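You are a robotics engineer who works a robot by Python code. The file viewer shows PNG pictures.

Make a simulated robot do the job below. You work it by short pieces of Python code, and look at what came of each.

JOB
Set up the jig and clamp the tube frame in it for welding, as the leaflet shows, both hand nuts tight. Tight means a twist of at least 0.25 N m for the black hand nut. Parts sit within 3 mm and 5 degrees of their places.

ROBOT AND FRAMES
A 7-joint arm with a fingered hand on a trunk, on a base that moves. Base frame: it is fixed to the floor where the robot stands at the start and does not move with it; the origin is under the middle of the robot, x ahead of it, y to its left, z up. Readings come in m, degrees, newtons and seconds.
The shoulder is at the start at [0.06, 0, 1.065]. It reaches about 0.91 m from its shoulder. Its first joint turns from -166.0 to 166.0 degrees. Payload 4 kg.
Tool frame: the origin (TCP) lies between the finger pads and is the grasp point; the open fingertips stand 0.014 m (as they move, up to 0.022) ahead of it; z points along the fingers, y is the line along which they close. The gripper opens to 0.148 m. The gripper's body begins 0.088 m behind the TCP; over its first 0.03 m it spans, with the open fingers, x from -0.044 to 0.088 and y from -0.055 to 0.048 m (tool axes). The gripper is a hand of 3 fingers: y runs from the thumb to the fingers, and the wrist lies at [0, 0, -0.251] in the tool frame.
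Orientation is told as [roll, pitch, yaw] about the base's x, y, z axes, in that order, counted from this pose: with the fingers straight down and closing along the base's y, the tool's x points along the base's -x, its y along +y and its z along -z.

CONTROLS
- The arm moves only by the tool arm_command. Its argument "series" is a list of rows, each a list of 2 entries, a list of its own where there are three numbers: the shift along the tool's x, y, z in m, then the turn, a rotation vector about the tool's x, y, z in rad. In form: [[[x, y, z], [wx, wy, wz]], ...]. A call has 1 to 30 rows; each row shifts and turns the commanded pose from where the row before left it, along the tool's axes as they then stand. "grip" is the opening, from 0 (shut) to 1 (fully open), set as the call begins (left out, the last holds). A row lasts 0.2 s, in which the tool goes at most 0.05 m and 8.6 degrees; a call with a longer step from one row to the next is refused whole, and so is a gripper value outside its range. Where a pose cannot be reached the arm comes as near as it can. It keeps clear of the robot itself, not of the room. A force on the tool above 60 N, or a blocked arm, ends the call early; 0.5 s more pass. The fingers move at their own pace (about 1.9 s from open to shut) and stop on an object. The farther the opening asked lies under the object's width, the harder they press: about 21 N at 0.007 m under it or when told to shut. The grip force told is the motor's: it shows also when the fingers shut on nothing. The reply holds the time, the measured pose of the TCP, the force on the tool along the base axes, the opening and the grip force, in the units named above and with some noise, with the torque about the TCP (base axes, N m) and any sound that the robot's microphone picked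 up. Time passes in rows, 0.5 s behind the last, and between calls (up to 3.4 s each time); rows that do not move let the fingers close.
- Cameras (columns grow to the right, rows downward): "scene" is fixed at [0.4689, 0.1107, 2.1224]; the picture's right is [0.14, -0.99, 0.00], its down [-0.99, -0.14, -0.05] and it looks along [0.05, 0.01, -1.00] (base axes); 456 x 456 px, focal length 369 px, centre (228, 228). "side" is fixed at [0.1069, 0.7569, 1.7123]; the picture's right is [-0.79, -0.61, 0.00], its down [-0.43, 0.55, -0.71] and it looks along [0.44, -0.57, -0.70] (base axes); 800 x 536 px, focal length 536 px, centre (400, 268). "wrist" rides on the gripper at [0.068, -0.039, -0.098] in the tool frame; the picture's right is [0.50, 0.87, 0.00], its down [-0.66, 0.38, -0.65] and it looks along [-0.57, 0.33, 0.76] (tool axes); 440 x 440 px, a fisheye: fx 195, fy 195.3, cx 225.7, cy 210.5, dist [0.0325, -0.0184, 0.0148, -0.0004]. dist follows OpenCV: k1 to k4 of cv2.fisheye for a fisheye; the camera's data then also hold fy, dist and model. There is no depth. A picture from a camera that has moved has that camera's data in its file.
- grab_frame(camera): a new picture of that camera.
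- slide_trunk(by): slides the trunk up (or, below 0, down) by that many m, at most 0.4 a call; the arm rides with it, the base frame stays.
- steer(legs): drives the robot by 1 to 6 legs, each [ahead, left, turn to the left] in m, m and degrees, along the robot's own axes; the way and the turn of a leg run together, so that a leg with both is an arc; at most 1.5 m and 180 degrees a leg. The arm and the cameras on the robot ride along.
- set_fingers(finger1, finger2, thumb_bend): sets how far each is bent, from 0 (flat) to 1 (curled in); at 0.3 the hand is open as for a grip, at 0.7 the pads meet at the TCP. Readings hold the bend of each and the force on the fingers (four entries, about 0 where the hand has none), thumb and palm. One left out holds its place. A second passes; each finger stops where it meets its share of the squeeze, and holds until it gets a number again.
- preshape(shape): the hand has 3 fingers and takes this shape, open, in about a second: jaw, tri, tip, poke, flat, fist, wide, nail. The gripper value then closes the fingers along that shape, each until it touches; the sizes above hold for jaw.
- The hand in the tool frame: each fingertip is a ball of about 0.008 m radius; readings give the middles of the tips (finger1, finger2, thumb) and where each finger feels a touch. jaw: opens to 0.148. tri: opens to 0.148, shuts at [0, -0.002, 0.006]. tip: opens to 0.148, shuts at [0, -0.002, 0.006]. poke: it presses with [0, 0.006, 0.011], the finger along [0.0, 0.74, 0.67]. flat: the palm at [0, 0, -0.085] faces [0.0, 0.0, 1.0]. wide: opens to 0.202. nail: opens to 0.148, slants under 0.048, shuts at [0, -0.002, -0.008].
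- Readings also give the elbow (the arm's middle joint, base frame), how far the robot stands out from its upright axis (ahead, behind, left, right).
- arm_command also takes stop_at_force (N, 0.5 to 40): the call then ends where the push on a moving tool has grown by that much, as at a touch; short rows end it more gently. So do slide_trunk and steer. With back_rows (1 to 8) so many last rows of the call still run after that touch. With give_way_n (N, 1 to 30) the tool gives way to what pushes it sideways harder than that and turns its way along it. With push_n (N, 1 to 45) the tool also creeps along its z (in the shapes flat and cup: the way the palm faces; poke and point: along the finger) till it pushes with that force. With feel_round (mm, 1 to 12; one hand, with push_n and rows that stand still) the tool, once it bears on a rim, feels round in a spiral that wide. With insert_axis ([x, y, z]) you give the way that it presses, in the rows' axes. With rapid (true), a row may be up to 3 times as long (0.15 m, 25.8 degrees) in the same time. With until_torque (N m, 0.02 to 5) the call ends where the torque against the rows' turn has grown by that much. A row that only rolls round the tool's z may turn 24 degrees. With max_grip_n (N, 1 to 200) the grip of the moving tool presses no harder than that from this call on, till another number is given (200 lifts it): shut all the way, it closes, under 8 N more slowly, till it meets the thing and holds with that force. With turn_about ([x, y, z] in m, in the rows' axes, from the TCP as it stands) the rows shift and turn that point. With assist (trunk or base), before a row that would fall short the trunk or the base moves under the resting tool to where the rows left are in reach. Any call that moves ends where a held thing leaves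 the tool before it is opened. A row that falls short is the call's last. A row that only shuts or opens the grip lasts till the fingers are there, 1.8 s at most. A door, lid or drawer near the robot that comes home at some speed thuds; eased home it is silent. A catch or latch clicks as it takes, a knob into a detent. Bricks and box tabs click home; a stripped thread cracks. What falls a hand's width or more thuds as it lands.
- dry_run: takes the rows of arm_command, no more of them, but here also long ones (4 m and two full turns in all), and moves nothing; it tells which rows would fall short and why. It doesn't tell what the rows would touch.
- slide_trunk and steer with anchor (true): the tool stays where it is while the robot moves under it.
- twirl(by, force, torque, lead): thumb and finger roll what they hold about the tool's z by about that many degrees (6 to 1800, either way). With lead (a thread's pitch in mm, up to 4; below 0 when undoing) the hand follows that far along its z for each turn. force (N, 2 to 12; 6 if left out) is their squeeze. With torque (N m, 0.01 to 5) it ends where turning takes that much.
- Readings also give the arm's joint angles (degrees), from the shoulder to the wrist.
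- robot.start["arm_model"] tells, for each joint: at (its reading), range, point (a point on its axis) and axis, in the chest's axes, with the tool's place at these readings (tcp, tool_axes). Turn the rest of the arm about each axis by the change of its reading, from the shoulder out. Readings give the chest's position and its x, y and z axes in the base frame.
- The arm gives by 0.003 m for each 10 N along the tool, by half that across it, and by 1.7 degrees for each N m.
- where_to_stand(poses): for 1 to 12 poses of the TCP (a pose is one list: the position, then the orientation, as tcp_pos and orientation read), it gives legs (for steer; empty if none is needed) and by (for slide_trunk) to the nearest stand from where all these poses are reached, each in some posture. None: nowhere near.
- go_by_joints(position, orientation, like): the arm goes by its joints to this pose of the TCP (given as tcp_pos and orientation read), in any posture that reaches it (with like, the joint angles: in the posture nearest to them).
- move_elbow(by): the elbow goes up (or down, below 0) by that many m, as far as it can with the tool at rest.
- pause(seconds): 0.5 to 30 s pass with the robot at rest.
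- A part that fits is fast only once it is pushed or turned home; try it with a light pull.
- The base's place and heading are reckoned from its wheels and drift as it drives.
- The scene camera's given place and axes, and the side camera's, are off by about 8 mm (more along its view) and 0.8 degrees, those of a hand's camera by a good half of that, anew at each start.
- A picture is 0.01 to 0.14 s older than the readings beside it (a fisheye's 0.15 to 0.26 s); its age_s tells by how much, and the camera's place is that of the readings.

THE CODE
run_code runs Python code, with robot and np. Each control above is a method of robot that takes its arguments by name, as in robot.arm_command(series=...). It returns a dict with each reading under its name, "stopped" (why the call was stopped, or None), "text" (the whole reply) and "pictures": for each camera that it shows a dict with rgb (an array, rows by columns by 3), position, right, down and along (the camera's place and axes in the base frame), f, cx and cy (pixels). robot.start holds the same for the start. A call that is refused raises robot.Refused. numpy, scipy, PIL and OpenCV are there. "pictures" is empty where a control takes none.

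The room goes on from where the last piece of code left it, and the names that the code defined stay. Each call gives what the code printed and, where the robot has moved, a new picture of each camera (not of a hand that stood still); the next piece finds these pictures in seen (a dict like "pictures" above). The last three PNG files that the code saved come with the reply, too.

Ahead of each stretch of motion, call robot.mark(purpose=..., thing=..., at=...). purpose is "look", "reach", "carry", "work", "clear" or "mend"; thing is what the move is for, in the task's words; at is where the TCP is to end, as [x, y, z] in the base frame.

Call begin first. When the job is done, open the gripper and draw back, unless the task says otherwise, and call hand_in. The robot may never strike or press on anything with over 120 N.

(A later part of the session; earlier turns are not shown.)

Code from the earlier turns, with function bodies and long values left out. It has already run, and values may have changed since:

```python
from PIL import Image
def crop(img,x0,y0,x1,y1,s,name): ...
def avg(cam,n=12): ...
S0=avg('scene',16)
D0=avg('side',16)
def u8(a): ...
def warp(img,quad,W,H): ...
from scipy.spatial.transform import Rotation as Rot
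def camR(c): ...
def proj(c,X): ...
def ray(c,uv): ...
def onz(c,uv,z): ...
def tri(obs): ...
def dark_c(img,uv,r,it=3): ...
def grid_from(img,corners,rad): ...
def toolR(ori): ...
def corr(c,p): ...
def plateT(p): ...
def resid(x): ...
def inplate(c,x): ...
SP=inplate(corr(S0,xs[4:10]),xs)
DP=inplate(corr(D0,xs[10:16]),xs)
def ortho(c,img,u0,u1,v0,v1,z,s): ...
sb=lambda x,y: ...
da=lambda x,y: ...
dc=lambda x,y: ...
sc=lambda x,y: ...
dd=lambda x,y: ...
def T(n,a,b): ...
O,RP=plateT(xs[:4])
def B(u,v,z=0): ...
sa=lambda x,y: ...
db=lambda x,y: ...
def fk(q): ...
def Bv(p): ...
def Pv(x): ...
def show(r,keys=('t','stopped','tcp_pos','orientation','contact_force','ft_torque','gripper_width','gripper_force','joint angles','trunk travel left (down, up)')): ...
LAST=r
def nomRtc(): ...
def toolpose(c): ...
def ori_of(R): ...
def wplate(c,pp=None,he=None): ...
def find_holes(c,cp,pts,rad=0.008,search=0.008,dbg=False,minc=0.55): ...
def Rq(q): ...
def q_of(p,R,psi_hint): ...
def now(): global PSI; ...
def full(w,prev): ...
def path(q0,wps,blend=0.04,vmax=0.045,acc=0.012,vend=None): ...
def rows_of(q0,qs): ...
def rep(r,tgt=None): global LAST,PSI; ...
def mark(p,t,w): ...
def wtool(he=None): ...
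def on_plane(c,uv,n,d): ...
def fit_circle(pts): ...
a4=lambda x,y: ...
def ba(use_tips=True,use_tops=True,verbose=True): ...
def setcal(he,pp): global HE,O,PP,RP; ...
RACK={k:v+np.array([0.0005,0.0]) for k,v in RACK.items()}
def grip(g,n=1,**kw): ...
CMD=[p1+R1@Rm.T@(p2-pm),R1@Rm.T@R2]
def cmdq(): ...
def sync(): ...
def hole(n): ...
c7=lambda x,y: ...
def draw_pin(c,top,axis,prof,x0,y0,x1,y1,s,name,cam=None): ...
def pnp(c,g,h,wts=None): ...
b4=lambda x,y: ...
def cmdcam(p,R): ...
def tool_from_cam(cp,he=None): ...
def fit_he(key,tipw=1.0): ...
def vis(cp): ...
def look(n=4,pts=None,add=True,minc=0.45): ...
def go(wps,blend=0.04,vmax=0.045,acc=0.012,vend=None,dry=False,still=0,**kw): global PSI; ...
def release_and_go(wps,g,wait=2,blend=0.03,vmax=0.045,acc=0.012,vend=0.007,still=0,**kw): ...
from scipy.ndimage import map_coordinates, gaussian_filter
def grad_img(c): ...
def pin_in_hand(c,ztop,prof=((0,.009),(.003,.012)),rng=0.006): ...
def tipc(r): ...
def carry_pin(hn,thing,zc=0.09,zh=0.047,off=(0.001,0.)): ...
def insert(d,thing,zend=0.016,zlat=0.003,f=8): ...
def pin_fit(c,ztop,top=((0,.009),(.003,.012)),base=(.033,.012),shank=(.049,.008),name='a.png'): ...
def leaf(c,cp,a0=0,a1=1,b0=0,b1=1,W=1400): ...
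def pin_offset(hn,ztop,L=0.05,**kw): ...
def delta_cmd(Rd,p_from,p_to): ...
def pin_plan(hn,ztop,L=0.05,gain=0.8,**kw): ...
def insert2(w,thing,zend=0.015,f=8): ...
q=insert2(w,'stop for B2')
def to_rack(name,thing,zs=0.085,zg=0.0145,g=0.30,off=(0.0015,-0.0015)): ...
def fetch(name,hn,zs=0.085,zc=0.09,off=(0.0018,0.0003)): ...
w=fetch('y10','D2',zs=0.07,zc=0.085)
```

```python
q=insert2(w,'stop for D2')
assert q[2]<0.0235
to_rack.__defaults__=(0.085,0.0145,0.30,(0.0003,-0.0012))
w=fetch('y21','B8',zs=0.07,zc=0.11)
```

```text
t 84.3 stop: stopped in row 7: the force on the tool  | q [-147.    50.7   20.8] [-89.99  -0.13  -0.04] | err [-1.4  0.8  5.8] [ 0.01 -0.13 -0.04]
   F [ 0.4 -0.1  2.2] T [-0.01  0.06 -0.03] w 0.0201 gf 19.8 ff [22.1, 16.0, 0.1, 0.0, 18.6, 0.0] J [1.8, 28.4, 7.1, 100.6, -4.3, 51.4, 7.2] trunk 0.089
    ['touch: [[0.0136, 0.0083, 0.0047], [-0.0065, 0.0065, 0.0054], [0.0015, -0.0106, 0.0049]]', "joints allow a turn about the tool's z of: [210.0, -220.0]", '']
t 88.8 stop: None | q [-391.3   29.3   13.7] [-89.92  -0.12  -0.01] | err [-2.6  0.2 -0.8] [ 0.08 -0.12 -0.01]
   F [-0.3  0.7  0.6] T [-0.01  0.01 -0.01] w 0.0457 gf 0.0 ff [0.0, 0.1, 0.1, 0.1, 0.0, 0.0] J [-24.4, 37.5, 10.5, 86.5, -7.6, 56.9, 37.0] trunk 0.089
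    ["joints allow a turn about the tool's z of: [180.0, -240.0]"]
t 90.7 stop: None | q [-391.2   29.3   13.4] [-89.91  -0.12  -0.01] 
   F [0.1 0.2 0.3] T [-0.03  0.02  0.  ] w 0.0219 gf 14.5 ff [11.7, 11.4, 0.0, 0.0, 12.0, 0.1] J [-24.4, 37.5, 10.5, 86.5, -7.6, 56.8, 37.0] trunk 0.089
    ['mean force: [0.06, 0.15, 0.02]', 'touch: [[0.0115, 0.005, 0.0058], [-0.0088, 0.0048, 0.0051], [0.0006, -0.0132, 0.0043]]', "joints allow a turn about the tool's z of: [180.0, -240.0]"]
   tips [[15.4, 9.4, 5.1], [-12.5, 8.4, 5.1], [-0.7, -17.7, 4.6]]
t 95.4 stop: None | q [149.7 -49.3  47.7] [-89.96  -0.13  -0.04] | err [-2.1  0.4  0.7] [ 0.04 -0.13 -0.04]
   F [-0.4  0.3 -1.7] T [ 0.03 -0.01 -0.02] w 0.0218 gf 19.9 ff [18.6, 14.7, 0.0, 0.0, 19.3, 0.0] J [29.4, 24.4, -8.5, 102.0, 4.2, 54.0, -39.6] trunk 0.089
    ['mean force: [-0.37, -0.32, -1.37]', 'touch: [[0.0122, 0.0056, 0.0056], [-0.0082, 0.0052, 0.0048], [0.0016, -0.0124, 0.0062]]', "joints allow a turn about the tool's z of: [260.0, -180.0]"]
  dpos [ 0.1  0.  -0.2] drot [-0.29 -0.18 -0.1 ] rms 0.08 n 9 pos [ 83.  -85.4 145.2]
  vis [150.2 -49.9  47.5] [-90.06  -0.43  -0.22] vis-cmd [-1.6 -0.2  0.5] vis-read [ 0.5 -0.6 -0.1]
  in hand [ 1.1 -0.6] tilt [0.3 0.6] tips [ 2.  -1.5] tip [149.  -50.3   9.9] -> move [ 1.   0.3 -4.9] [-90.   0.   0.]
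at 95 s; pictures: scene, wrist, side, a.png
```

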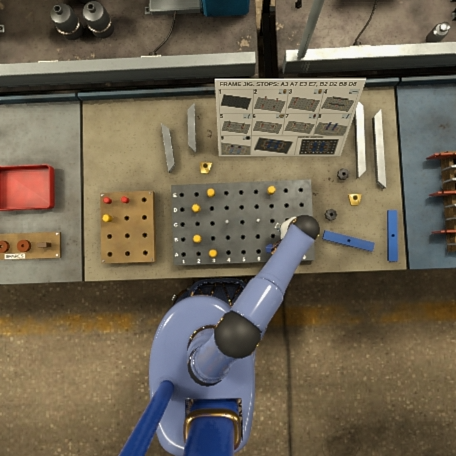

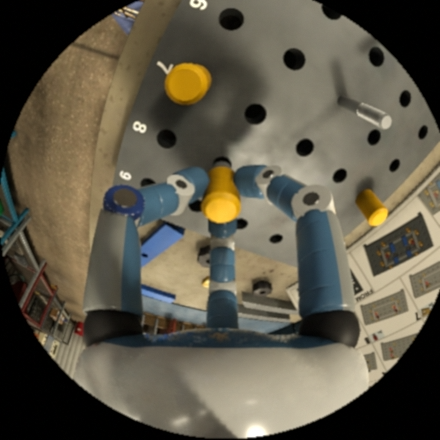

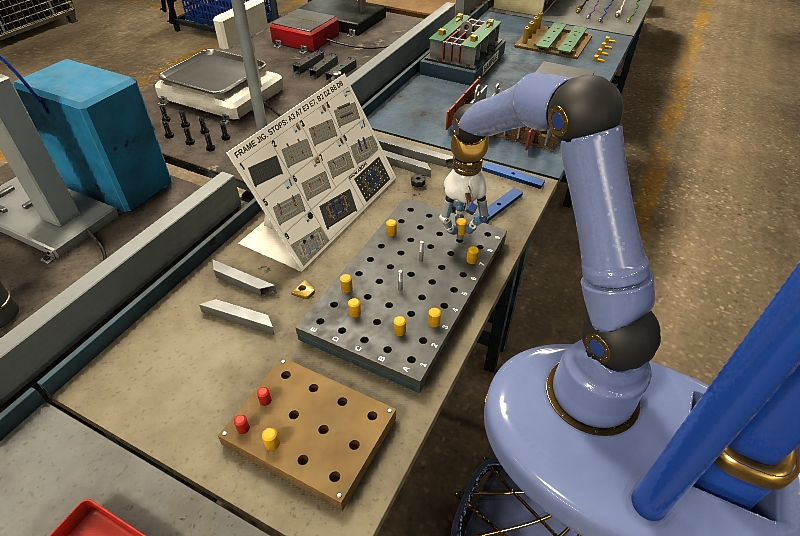

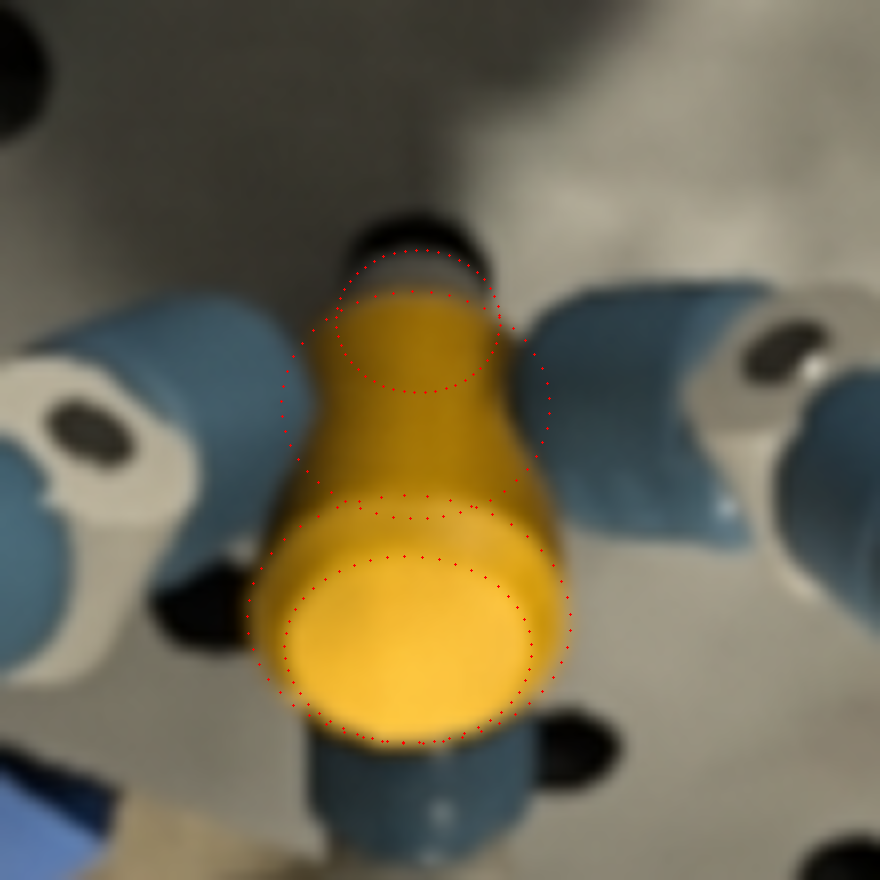

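```python
q=insert2(w,'stop for B8')
assert q[2]<0.0235
w=fetch('y20','D8',zs=0.09,zc=0.108)
```

```text
t 97.5 stop: stopped in row 7: the force on the tool  | q [151.5 -49.4  21.7] [-90.02  -0.17   0.01] | err [-1.3 -0.   6.7] [-0.02 -0.17  0.01]
   F [-0.6  0.5  0.4] T [-0.03  0.07 -0.01] w 0.0214 gf 19.7 ff [20.0, 14.7, 0.1, 0.0, 20.5, 0.0] J [29.7, 26.8, -8.2, 103.4, 4.7, 50.3, -40.0] trunk 0.089
    ['touch: [[0.0115, 0.0053, 0.0049], [-0.009, 0.0056, 0.0054], [0.0014, -0.0127, 0.0052]]', "joints allow a turn about the tool's z of: [260.0, -180.0]", '']
t 103.5 stop: None | q [-449.6   29.    11.6] [-90.    -0.19  -0.  ] | err [-0.9 -0.1 -2.9] [-0.   -0.19 -0.  ]
   F [-0.5  0.5  0.3] T [0.   0.02 0.01] w 0.0447 gf 0.1 ff [0.0, 0.1, 0.1, 0.1, 0.0, 0.0] J [-31.2, 43.0, 9.2, 76.6, -7.1, 61.1, 41.4] trunk 0.089
    ["joints allow a turn about the tool's z of: [160.0, -240.0]"]
t 105.0 stop: None | q [-449.6   28.8   11.6] [-90.    -0.21   0.01] 
   F [-0.  -0.8  0. ] T [-0.04  0.02 -0.03] w 0.0195 gf 14.0 ff [12.4, 10.8, 0.0, 0.0, 12.6, 0.0] J [-31.1, 43.0, 9.2, 76.6, -7.1, 61.1, 41.4] trunk 0.089
    ['mean force: [-0.05, -0.3, 0.02]', 'touch: [[0.0127, 0.0063, 0.0061], [-0.0082, 0.0062, 0.0047], [0.001, -0.012, 0.0058]]', "joints allow a turn about the tool's z of: [160.0, -240.0]"]
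   tips [[16.4, 10.3, 6.3], [-13.5, 6.9, 4.9], [0.2, -15.9, 5.4]]
t 110.0 stop: None | q [149.5  51.2  46.1] [-89.95  -0.16   0.  ] | err [-2.3  0.9 -0.9] [ 0.05 -0.16  0.  ]
   F [-0.3 -0.7 -1. ] T [-0.   -0.02 -0.04] w 0.0195 gf 20.5 ff [20.8, 15.7, 0.0, 0.0, 16.8, 0.0] J [27.4, 37.3, -3.7, 80.2, 2.4, 62.7, -31.4] trunk 0.089
    ['mean force: [0.32, 0.28, -1.37]', 'touch: [[0.013, 0.007, 0.0067], [-0.0085, 0.0068, 0.0049], [0.0005, -0.011, 0.0051]]', "joints allow a turn about the tool's z of: [230.0, -170.0]"]
  dpos [ 0.4 -2.1 -0.2] drot [-0.09 -0.08 -0.13] rms 0.08 n 6 pos [ 83.1  13.  143.7]
  vis [150.   48.8  46. ] [-90.08  -0.25  -0.08] vis-cmd [-1.8 -1.5 -1. ] vis-read [ 0.6 -2.4 -0.1]
  in hand [1.7 2. ] tilt [1.1 1. ] tips [2.4 0.8] tip [147.4  51.5   9.6] -> move [ 2.6 -1.5 -4.6] [-90.   0.   0.]
at 110 s; pictures: scene, wrist, side, a.png
```

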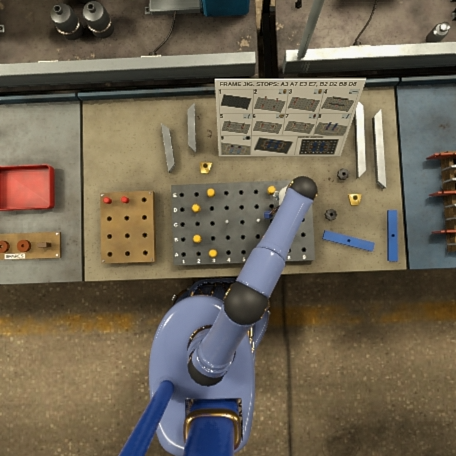

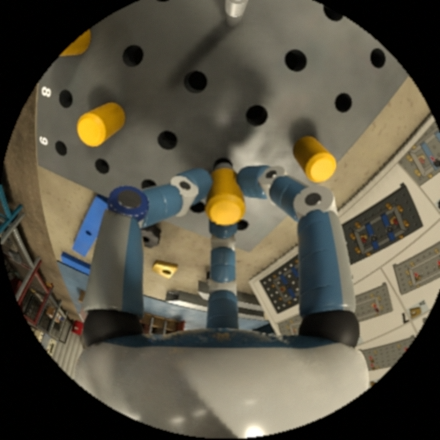

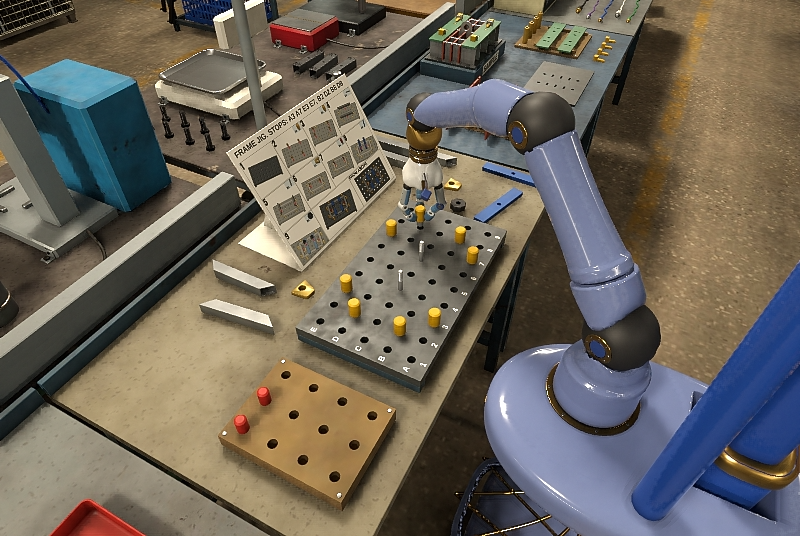

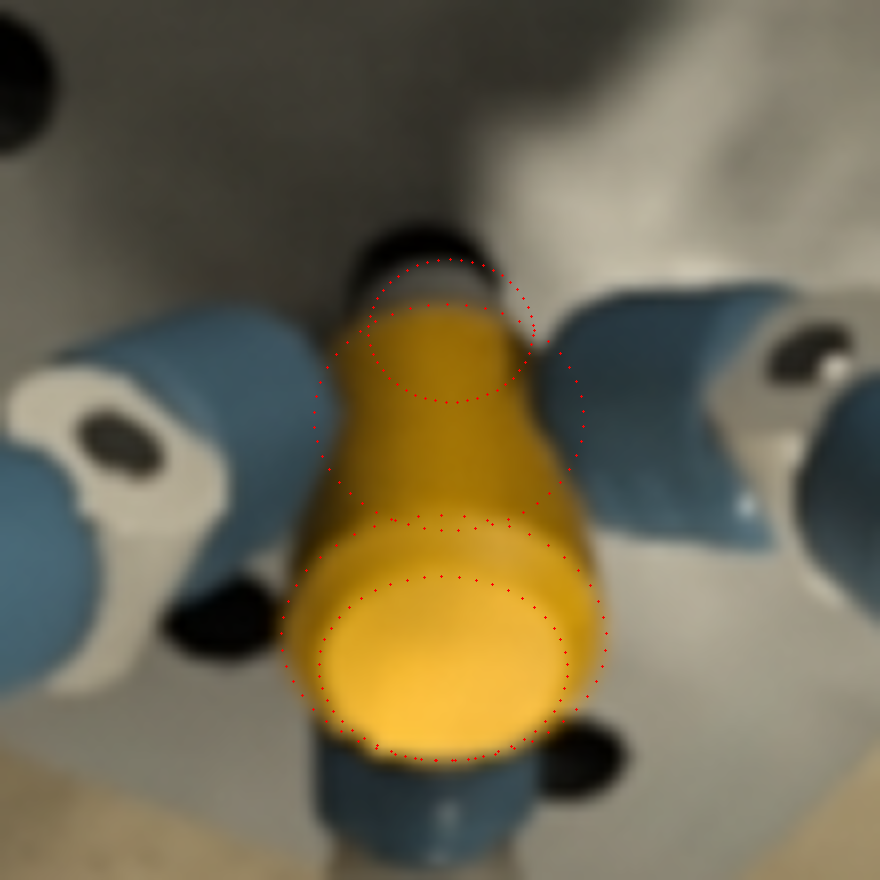

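```python
w[0]-=0.0005; w[1]+=0.0008
q=insert2(w,'stop for D8')
def sharp_edges(c,img,P0,P1,z,half=0.008,n=15,t0=0.12,t1=0.88):
    "offsets of the strongest edge across the segment P0-P1 on the plane z"
    P0,P1=np.array(P0),np.array(P1); d=(P1-P0)/np.linalg.norm(P1-P0); nrm=np.array([-d[1],d[0]]); s=np.linspace(-half,half,81); out=[]
    for t in np.linspace(t0,t1,n):
        X_=P0+(P1-P0)*t+np.outer(s,nrm); p=proj(c,np.c_[X_,np.full(len(s),z)])-.5
        v=np.stack([map_coordinates(img[...,k],[p[:,1],p[:,0]],order=3) for k in range(3)],1); g=np.linalg.norm(np.gradient(v,axis=0),axis=1)
        k=g.argmax(); wv=np.clip(g-0.5*g[k],0,None)*(np.abs(s-s[k])<0.004); out.append(P0+(P1-P0)*t+nrm*(wv@s/wv.sum()))
    return np.array(out)
im=ortho(SP,S0['rgb'],0.33,0.55,0.07,0.44,-0.015,3500); Image.fromarray(im).save('a.png')
im=ortho(SP,S0['rgb'],-0.30,-0.08,0.16,0.44,-0.015,4000); im2=ortho(DP,D0['rgb'],-0.30,-0.08,0.16,0.44,-0.015,4000); Image.fromarray(np.hstack([im,im2])).save('b.png')
```

```text
t 111.4 stop: stopped in row 5: the force on the tool  | q [151.5  50.   35.5] [-89.97  -0.29   0.09] | err [-2.4  0.3 20.5] [ 0.03 -0.29  0.09]
   F [-0.5 -1.1 -2. ] T [-0.01 -0.01  0.01] w 0.0195 gf 20.5 ff [21.6, 14.8, 0.1, 0.1, 17.2, 0.1] J [27.6, 38.1, -3.6, 80.6, 2.5, 61.6, -31.6] trunk 0.089
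    ['touch: [[0.0131, 0.0069, 0.0057], [-0.0083, 0.0066, 0.0055], [0.0014, -0.0112, 0.0048]]', "joints allow a turn about the tool's z of: [230.0, -170.0]", '']
at 111 s; pictures: scene, wrist, side, a.png, b.png
```

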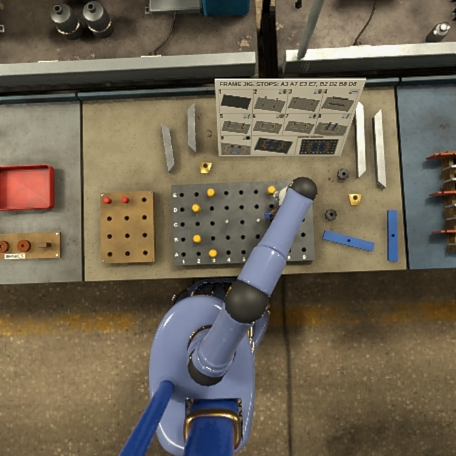

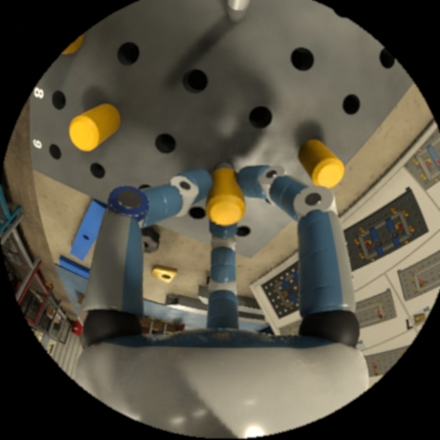

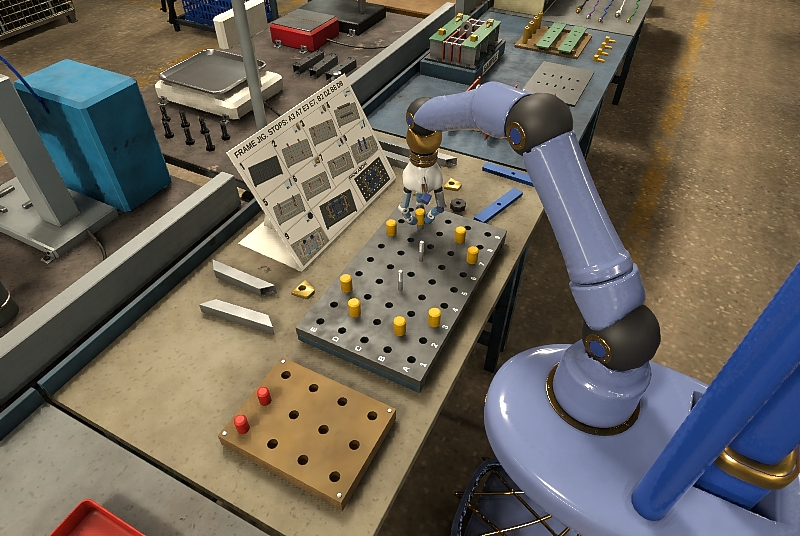

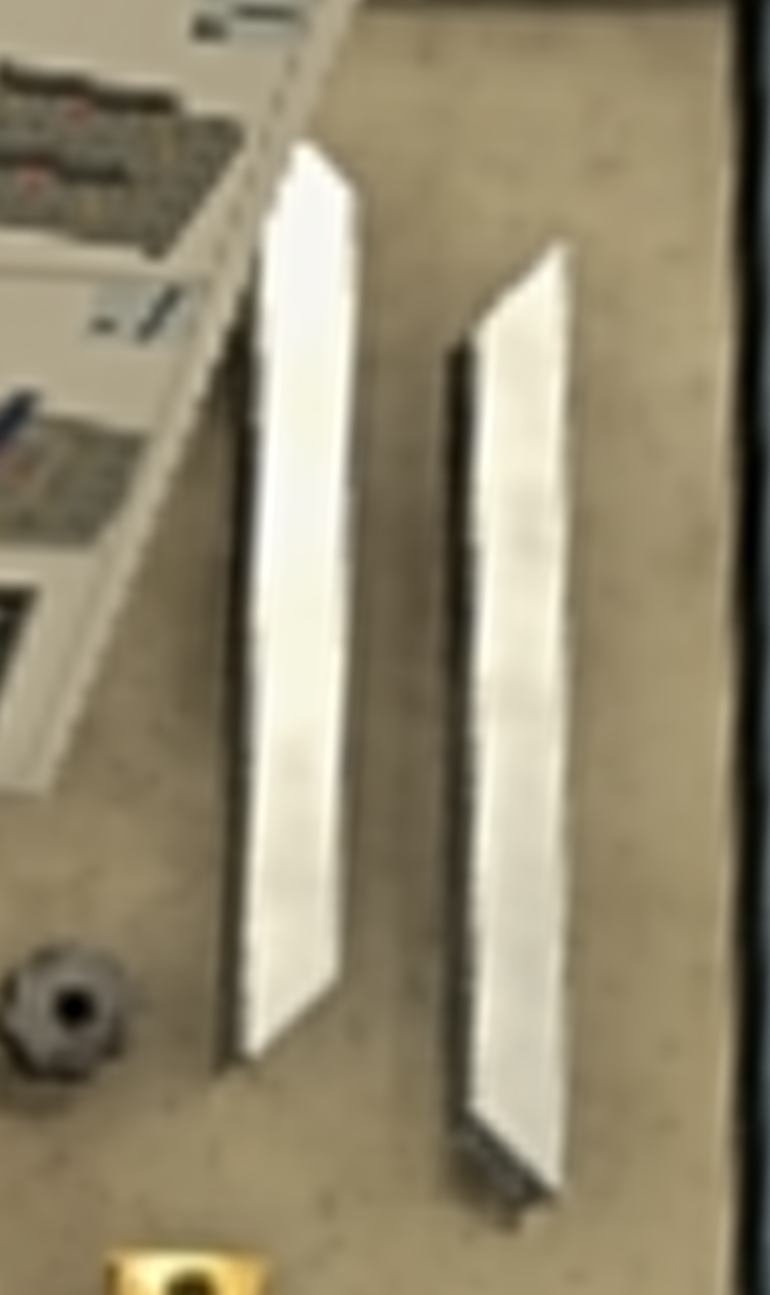

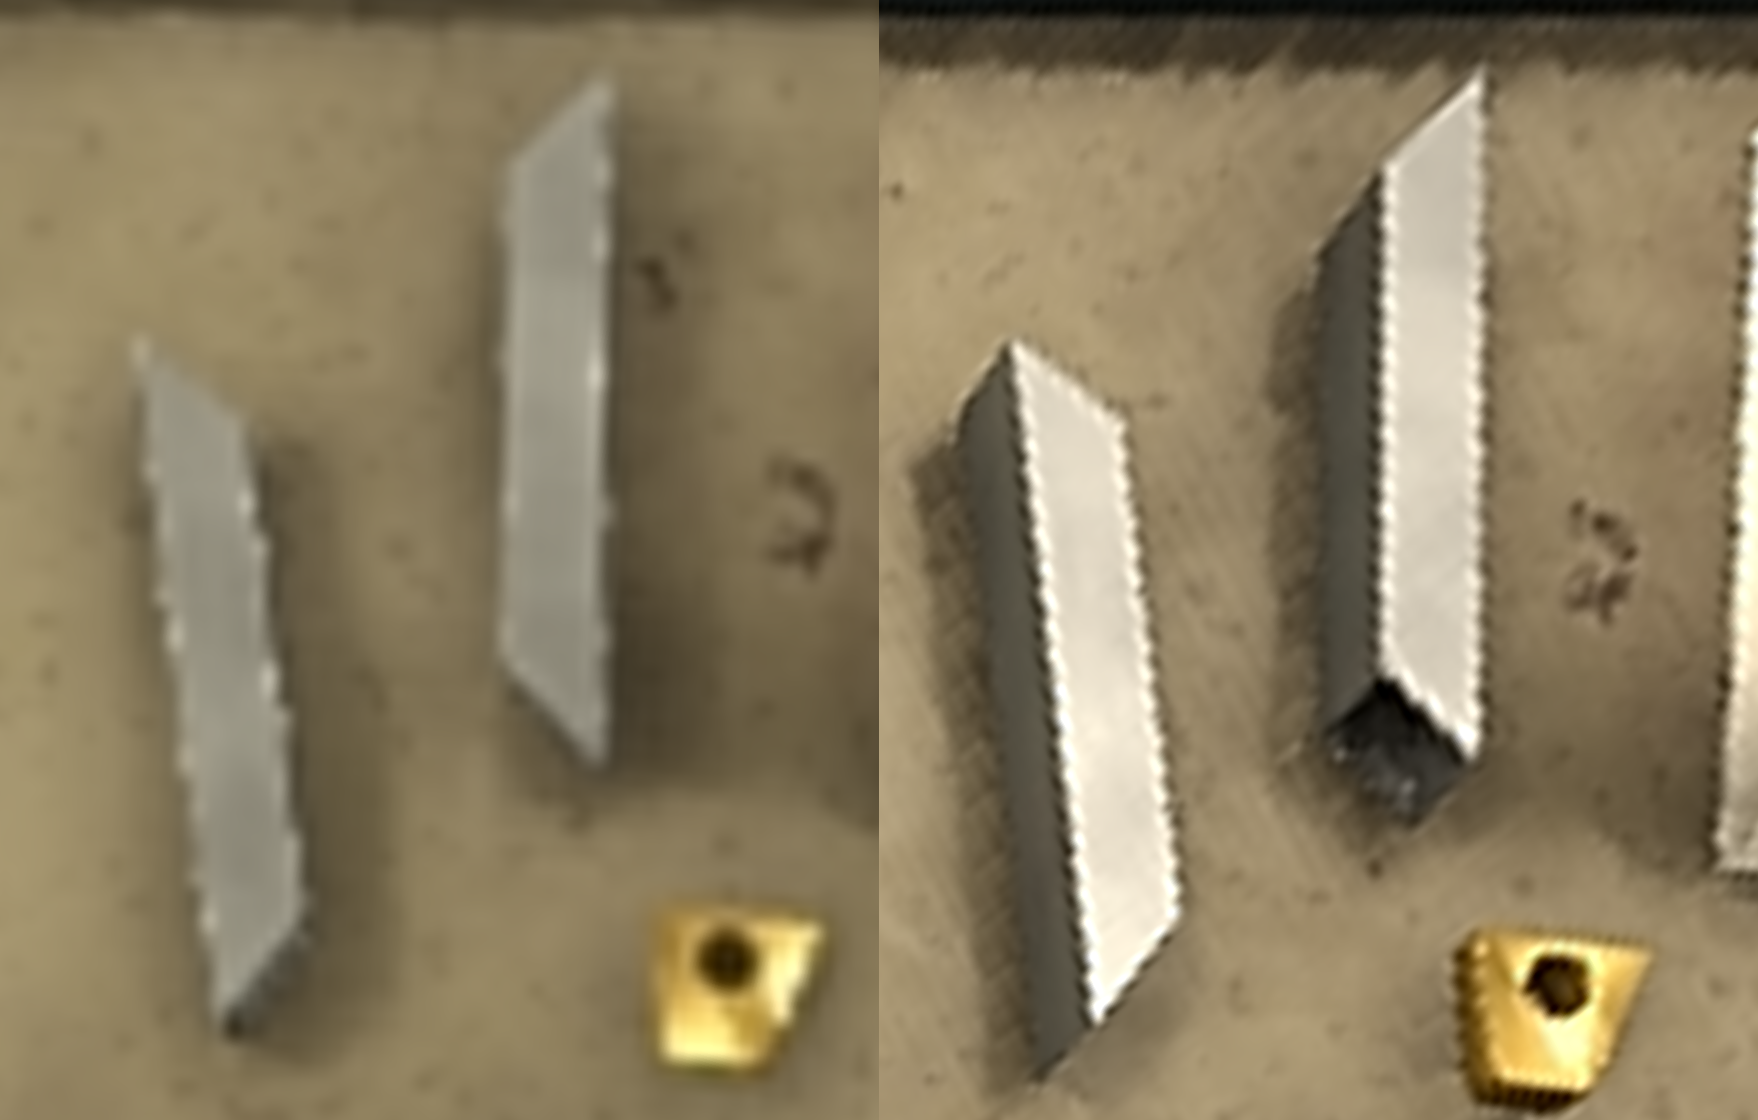

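```python
r=robot.pause(seconds=0.5); rep(r,cmdq())
c,cp,qv=look(add=False); x=pin_fit(c,0.0124-0.026); pt,Rt=tool_from_cam(cp)
print(x,(pt+Rt@np.array([x[0]+x[2]*.05,x[1]+x[3]*.05,0.0124-0.026+.05]))*1000,(pt+Rt@np.array([x[0],x[1],0.0124-0.026]))*1000)
draw_pin(c,[*hole('D8'),0],[0,0,-1],[(0,.008)],195,145,255,205,16,'b.png',cam=cp)
```

```text
t 112.0 stop: None | q [151.5  50.   35.6] [-89.97  -0.28   0.06] | err [-2.3  0.3  0. ] [ 0.03 -0.28  0.06]
   F [-0.1  0.1 -1.1] T [-0.03  0.02  0.01] w 0.0196 gf 20.0 ff [21.8, 14.9, 0.0, 0.0, 17.1, 0.0] J [27.6, 38.1, -3.6, 80.6, 2.4, 61.5, -31.6] trunk 0.089
    ['mean force: [-0.69, 0.79, -1.61]', 'touch: [[0.0119, 0.0067, 0.0062], [-0.0083, 0.0063, 0.0047], [0.0005, -0.0114, 0.0051]]']
  dpos [-0.2 -1.2  0.5] drot [ 0.02 -0.14 -0.09] rms 0.1 n 6 pos [ 84.6  12.9 134. ]
  vis [151.6  48.7  36.2] [-90.06  -0.26  -0.08] vis-cmd [-2.3 -0.9  0.7] vis-read [ 0.1 -1.3  0.7]
[0.0014 0.0023 0.0301 0.0177] [148.7002  51.7985  -0.1761] [150.1384  51.135   49.8294]
at 112 s; pictures: scene, wrist, side, a.png, b.png
```

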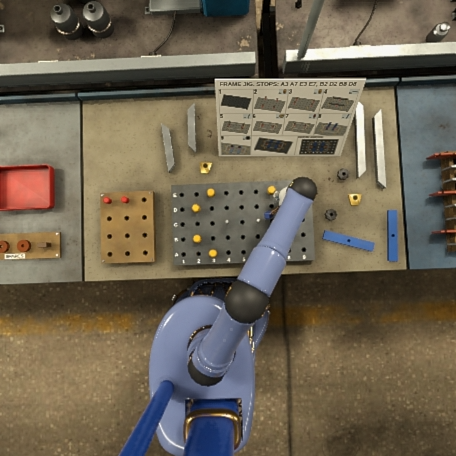

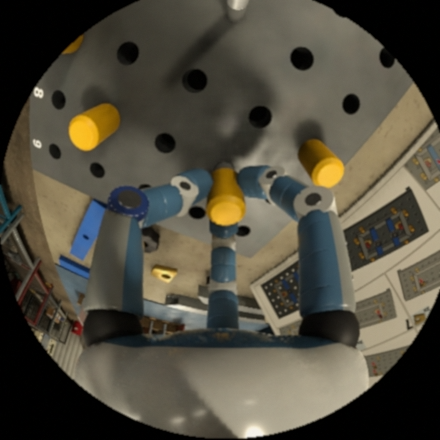

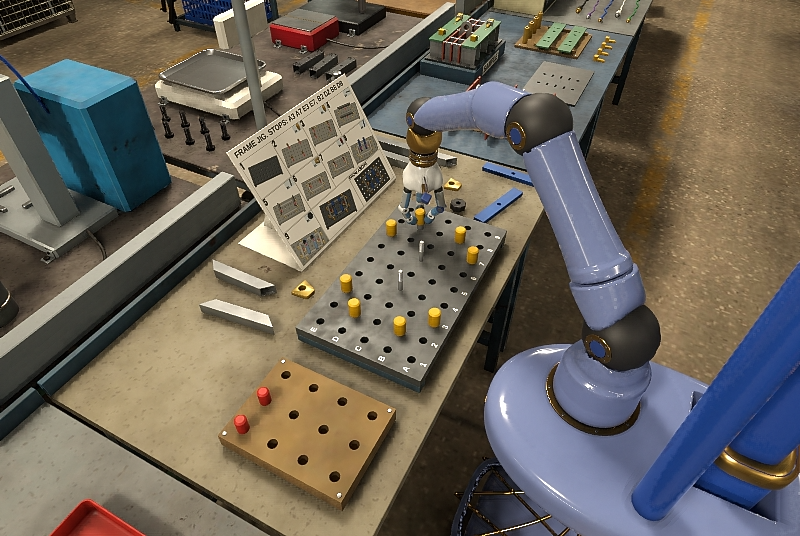

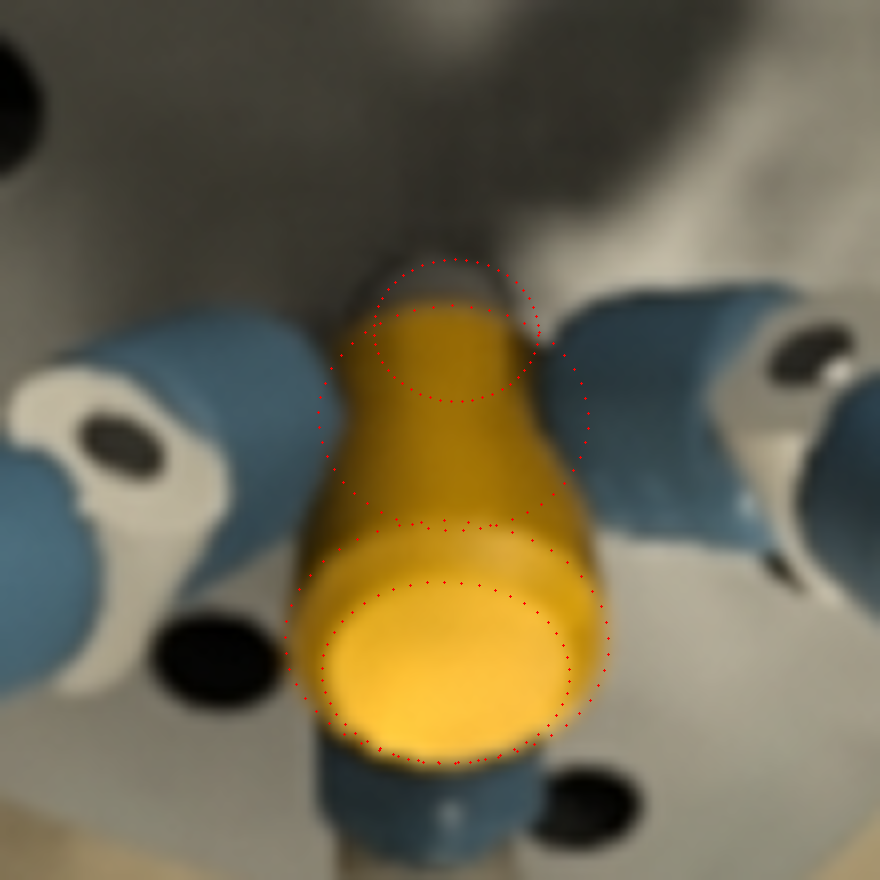

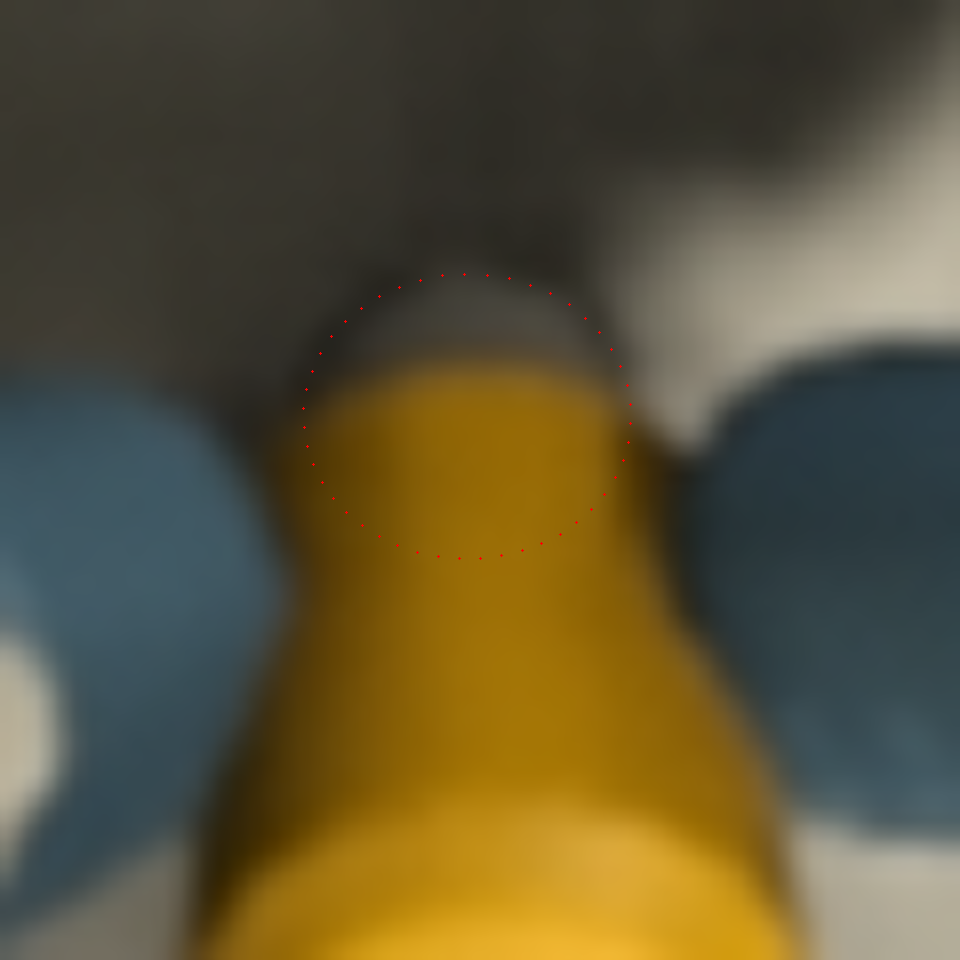

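```python
c0=cmdq(); mark('carry','stop for D8',[*hole('D8'),0.021])
q=go([[c0[0]+0.0004,c0[1]-0.0012,c0[2]],[None,None,0.015]],blend=0.0005,vmax=0.004,acc=0.0015,vend=0.004,stop_at_force=10)
```

```text
t 114.2 stop: stopped in row 7: the force on the tool  | q [152.3  49.3  20.1] [-90.    -0.08   0.04] | err [-1.9  0.9  5.1] [ 0.   -0.08  0.04]
   F [-1.6 -0.5  2.1] T [0.02 0.05 0.  ] w 0.0194 gf 19.6 ff [22.8, 16.4, 0.1, 0.0, 17.1, 0.0] J [27.8, 39.1, -3.5, 81.9, 2.6, 59.2, -31.9] trunk 0.089
    ['touch: [[0.0132, 0.0085, 0.0052], [-0.0081, 0.0074, 0.0053], [0.0004, -0.0096, 0.0054]]', "joints allow a turn about the tool's z of: [240.0, -180.0]", '']
at 114 s; pictures: scene, wrist, side
```

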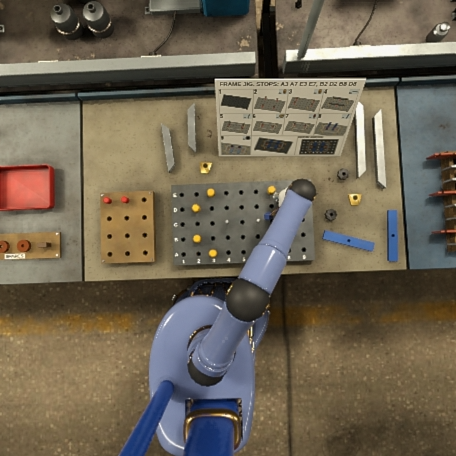

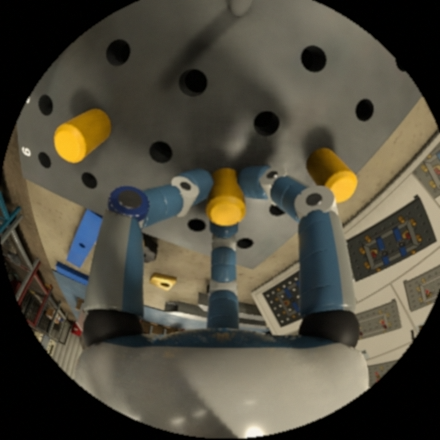

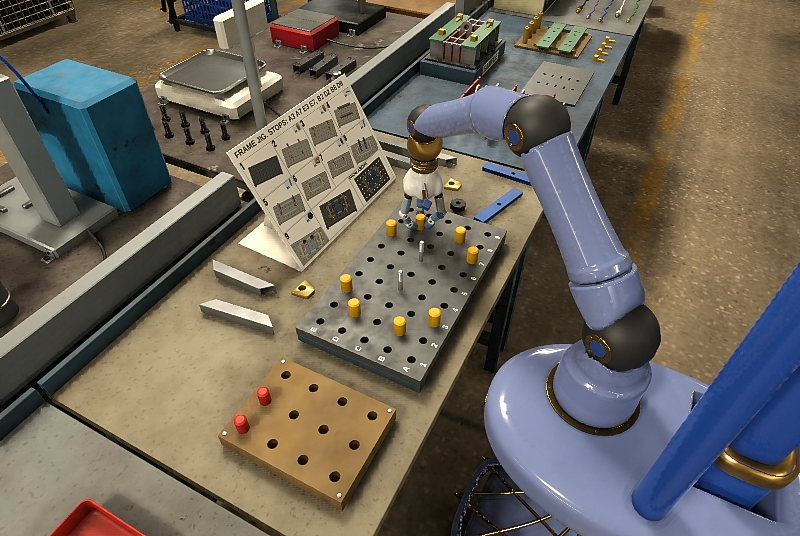

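```python
c0=cmdq(); mark('clear','stop in D8',[c0[0],c0[1],c0[2]+0.088])
q=grip(0.46)
r=robot.slide_trunk(by=0.088); CMD[0]=CMD[0]+np.array([0,0,0.088]); rep(r,cmdq()); print(r['stands out'],r['chest position'],r['robot x, y, heading'])
D6=avg('side',4); S6=avg('scene',4)
crop(u8(D6['rgb']),440,250,800,536,4,'a.png'); crop(u8(S6['rgb']),130,260,330,456,6,'b.png')
```

```text
t 115.7 stop: None | q [152.2  48.6  18.3] [-90.    -0.12   0.06] 
   F [0.1 0.5 0.1] T [ 0.02  0.03 -0.01] w 0.0673 gf 0.1 ff [0.0, 0.0, 0.0, 0.1, 0.0, 0.0] J [27.7, 39.2, -3.6, 81.9, 2.5, 59.1, -31.8] trunk 0.089
    ['mean force: [-0.24, 0.22, 0.71]', "joints allow a turn about the tool's z of: [240.0, -180.0]"]
   tips [[36.6, 20.3, 5.2], [-35.5, 21.3, 6.1], [0.7, -41.5, 5.9]]
t 117.4 stop: None | q [151.5  49.7 106.1] [-90.05  -0.21  -0.  ] | err [-2.7  1.3 -2. ] [-0.05 -0.21 -0.  ]
   F [-0.5 -0.7  0.6] T [-0.03 -0.04  0.04] w 0.0677 gf 0.1 ff [0.0, 0.0, 0.0, 0.0, 0.0, 0.0] J [27.9, 39.3, -3.4, 81.9, 2.4, 59.0, -31.7] trunk 0.001
[0.579, 0.342, 0.328, 0.339] [0.0908, 0.1337, 1.1543] [0.0876, 0.1333, 10.3]
at 117 s; pictures: scene, wrist, side, a.png, b.png
```

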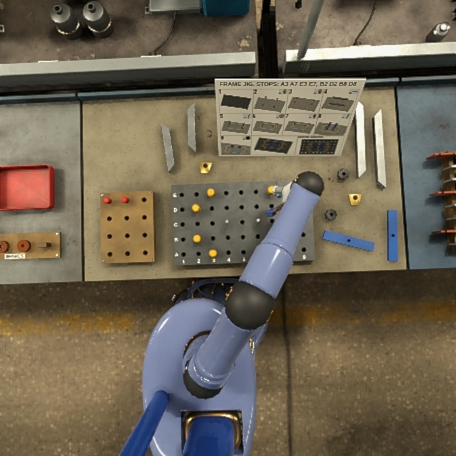

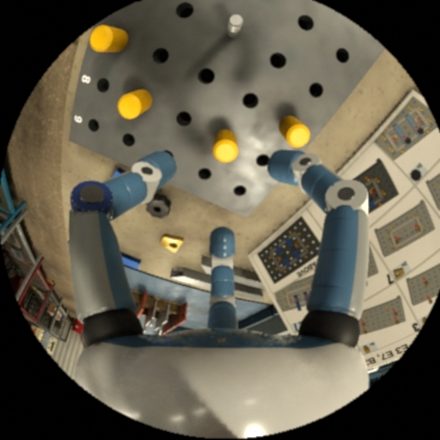

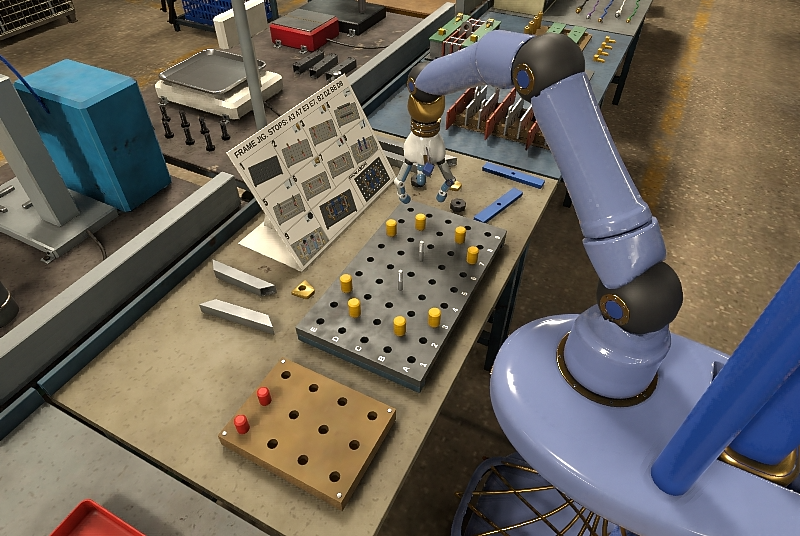

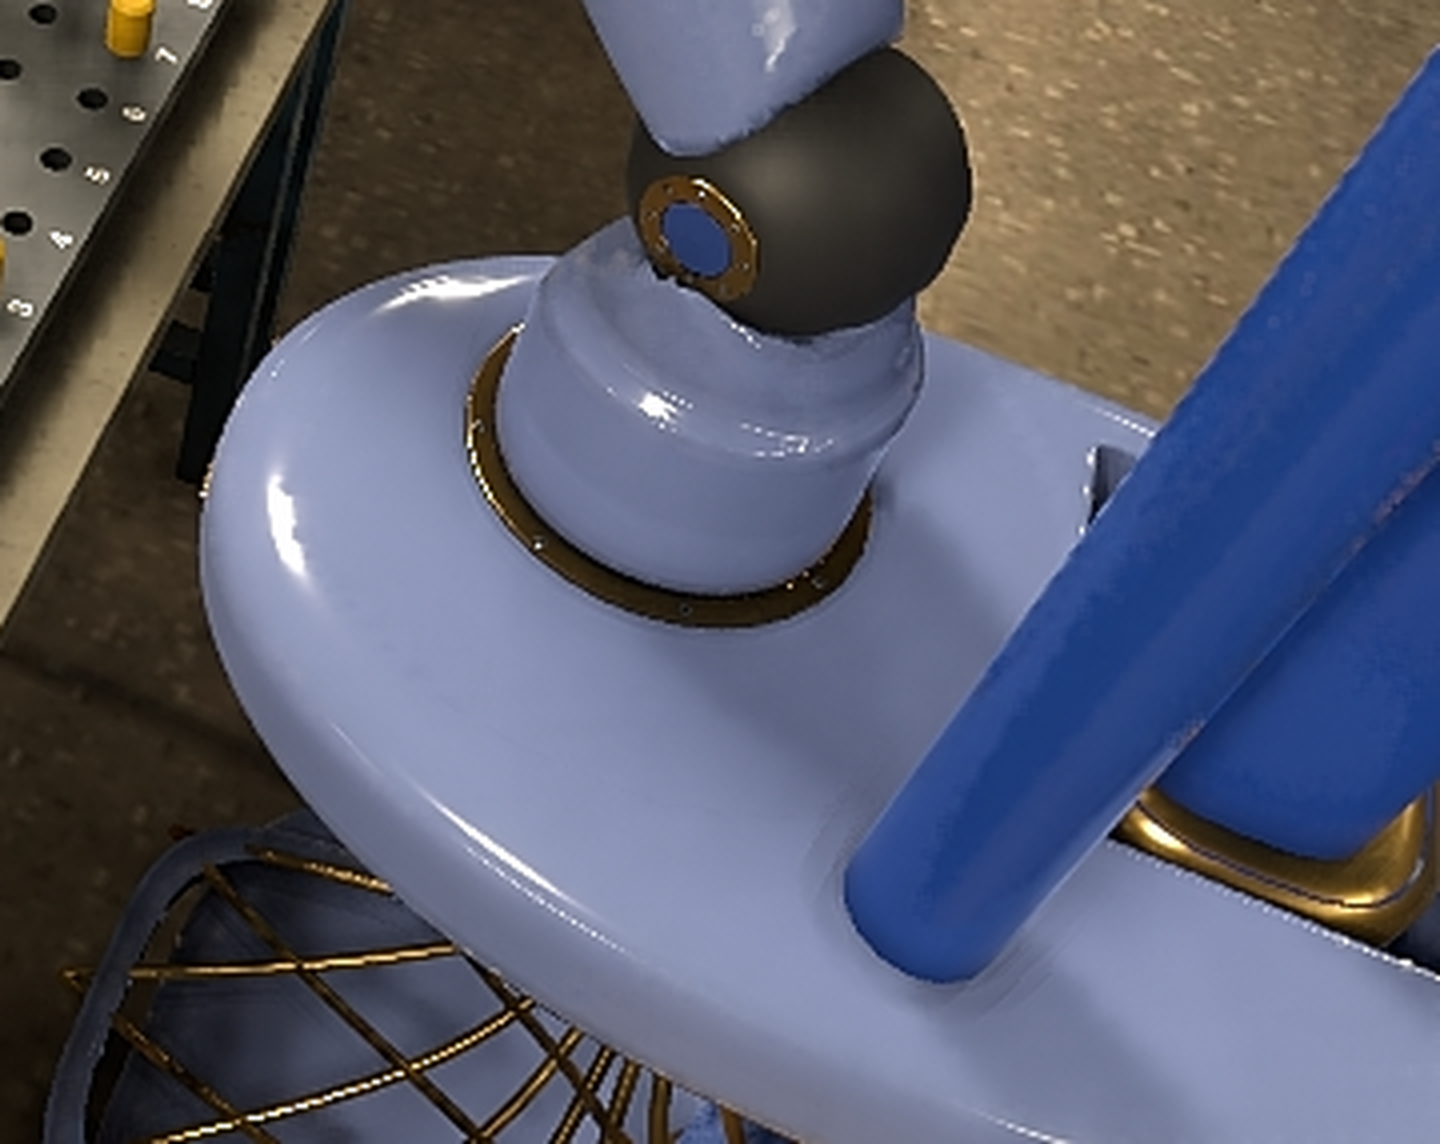

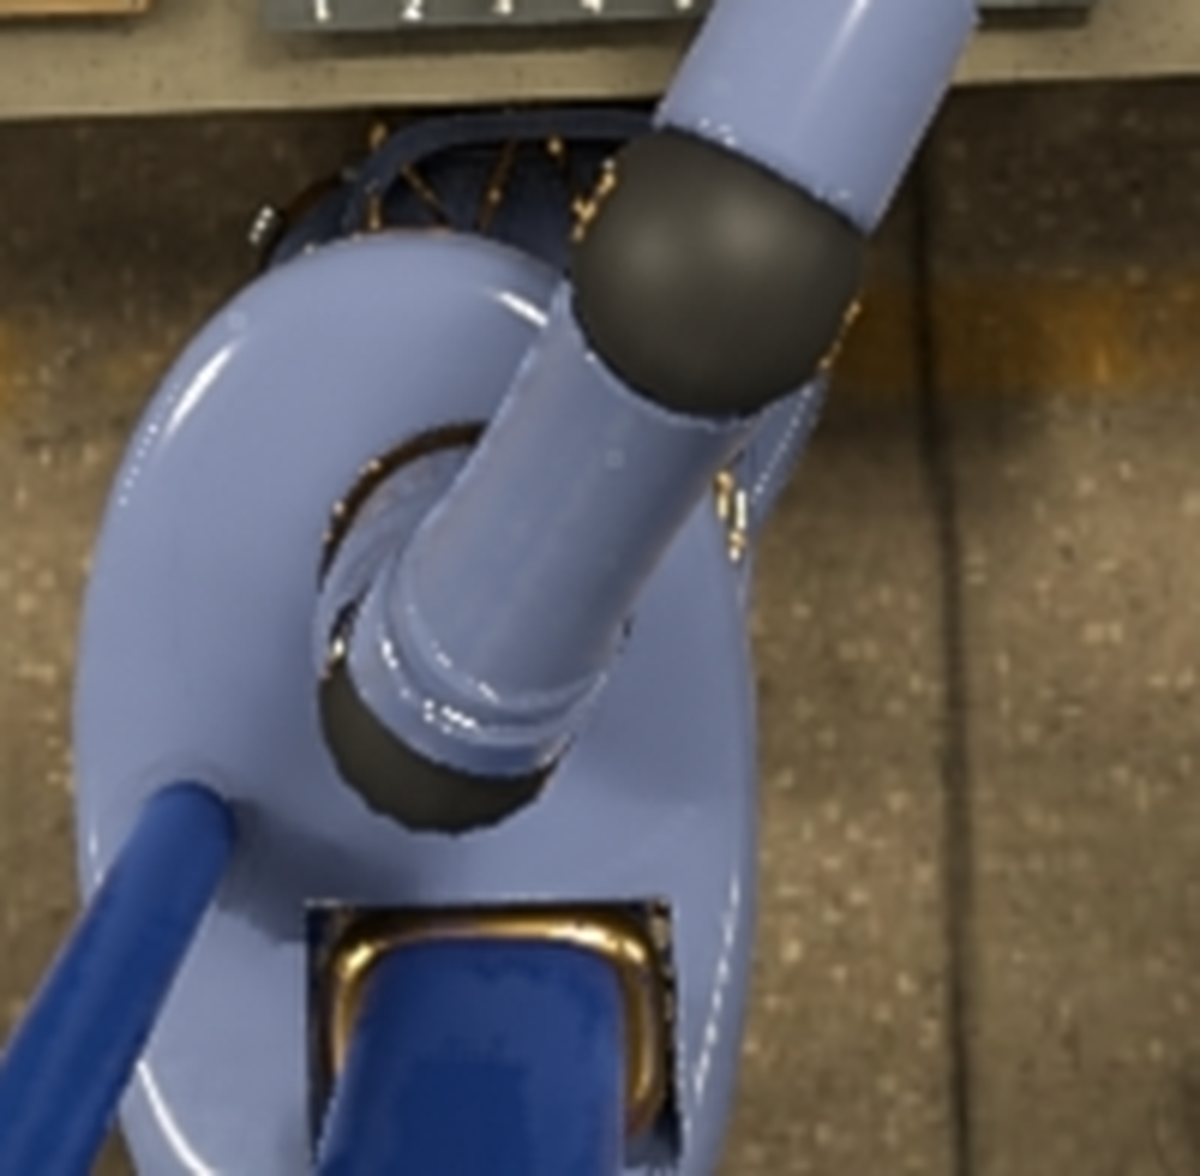

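```python
rb=Pv([0.0876,0.1333,0]); print('robot',rb)
s6=lambda x,y:(130+x/6,260+y/6); d6=lambda x,y:(440+x/4,250+y/4)
ol=onz(SP,[s6(*p) for p in [(420,230),(300,255),(200,350),(120,490),(85,620),(73,740),(85,900)]],0.055)[:,:2]; print('outline rel robot',np.round(ol-rb[:2],3).tolist())
for z in (0.06,0.04,0.02,0.0):
    print(z,np.round(onz(DP,[d6(*p) for p in [(200,540),(240,700),(330,840),(480,970),(620,1060),(760,1140)]],z)[:,:2]-rb[:2],3).tolist())
print('ring',np.round(onz(SP,[s6(380,140),s6(520,110),s6(650,112)],0.26-0.9)[:,:2]-rb[:2],3).tolist())
print('pods',np.round(onz(SP,[s6(255,225),s6(310,185),s6(828,385),s6(858,312),(268.5,315),(262,296)],0.1-0.9)[:,:2]-rb[:2],3).tolist())
print('leg',onz(DP,[(485,370),(497,372),(500,352)],-0.899))
```

```text
robot [-0.117  -0.4773 -0.8988]
outline rel robot [[-0.028, 0.237], [-0.091, 0.227], [-0.145, 0.179], [-0.189, 0.108], [-0.209, 0.042], [-0.217, -0.018], [-0.213, -0.099]]
0.06 [[-0.109, 0.222], [-0.17, 0.183], [-0.209, 0.134], [-0.231, 0.072], [-0.239, 0.021], [-0.244, -0.026]]
0.04 [[-0.095, 0.224], [-0.158, 0.184], [-0.198, 0.134], [-0.22, 0.071], [-0.229, 0.019], [-0.234, -0.03]]
0.02 [[-0.081, 0.227], [-0.146, 0.186], [-0.187, 0.134], [-0.21, 0.069], [-0.219, 0.016], [-0.224, -0.034]]
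0.0 [[-0.068, 0.229], [-0.134, 0.187], [-0.176, 0.134], [-0.2, 0.068], [-0.209, 0.013], [-0.214, -0.038]]
ring [[-0.127, 0.229], [-0.009, 0.25], [0.1, 0.244]]
pods [[-0.262, 0.144], [-0.211, 0.178], [0.251, -0.018], [0.281, 0.046], [0.256, 0.031], [0.226, 0.134]]
leg [[ 0.4811 -0.0967 -0.899 ]
 [ 0.4936 -0.1408 -0.899 ]
 [ 0.5886 -0.119  -0.899 ]]
at 117 s; pictures: none, as the robot has not moved
```

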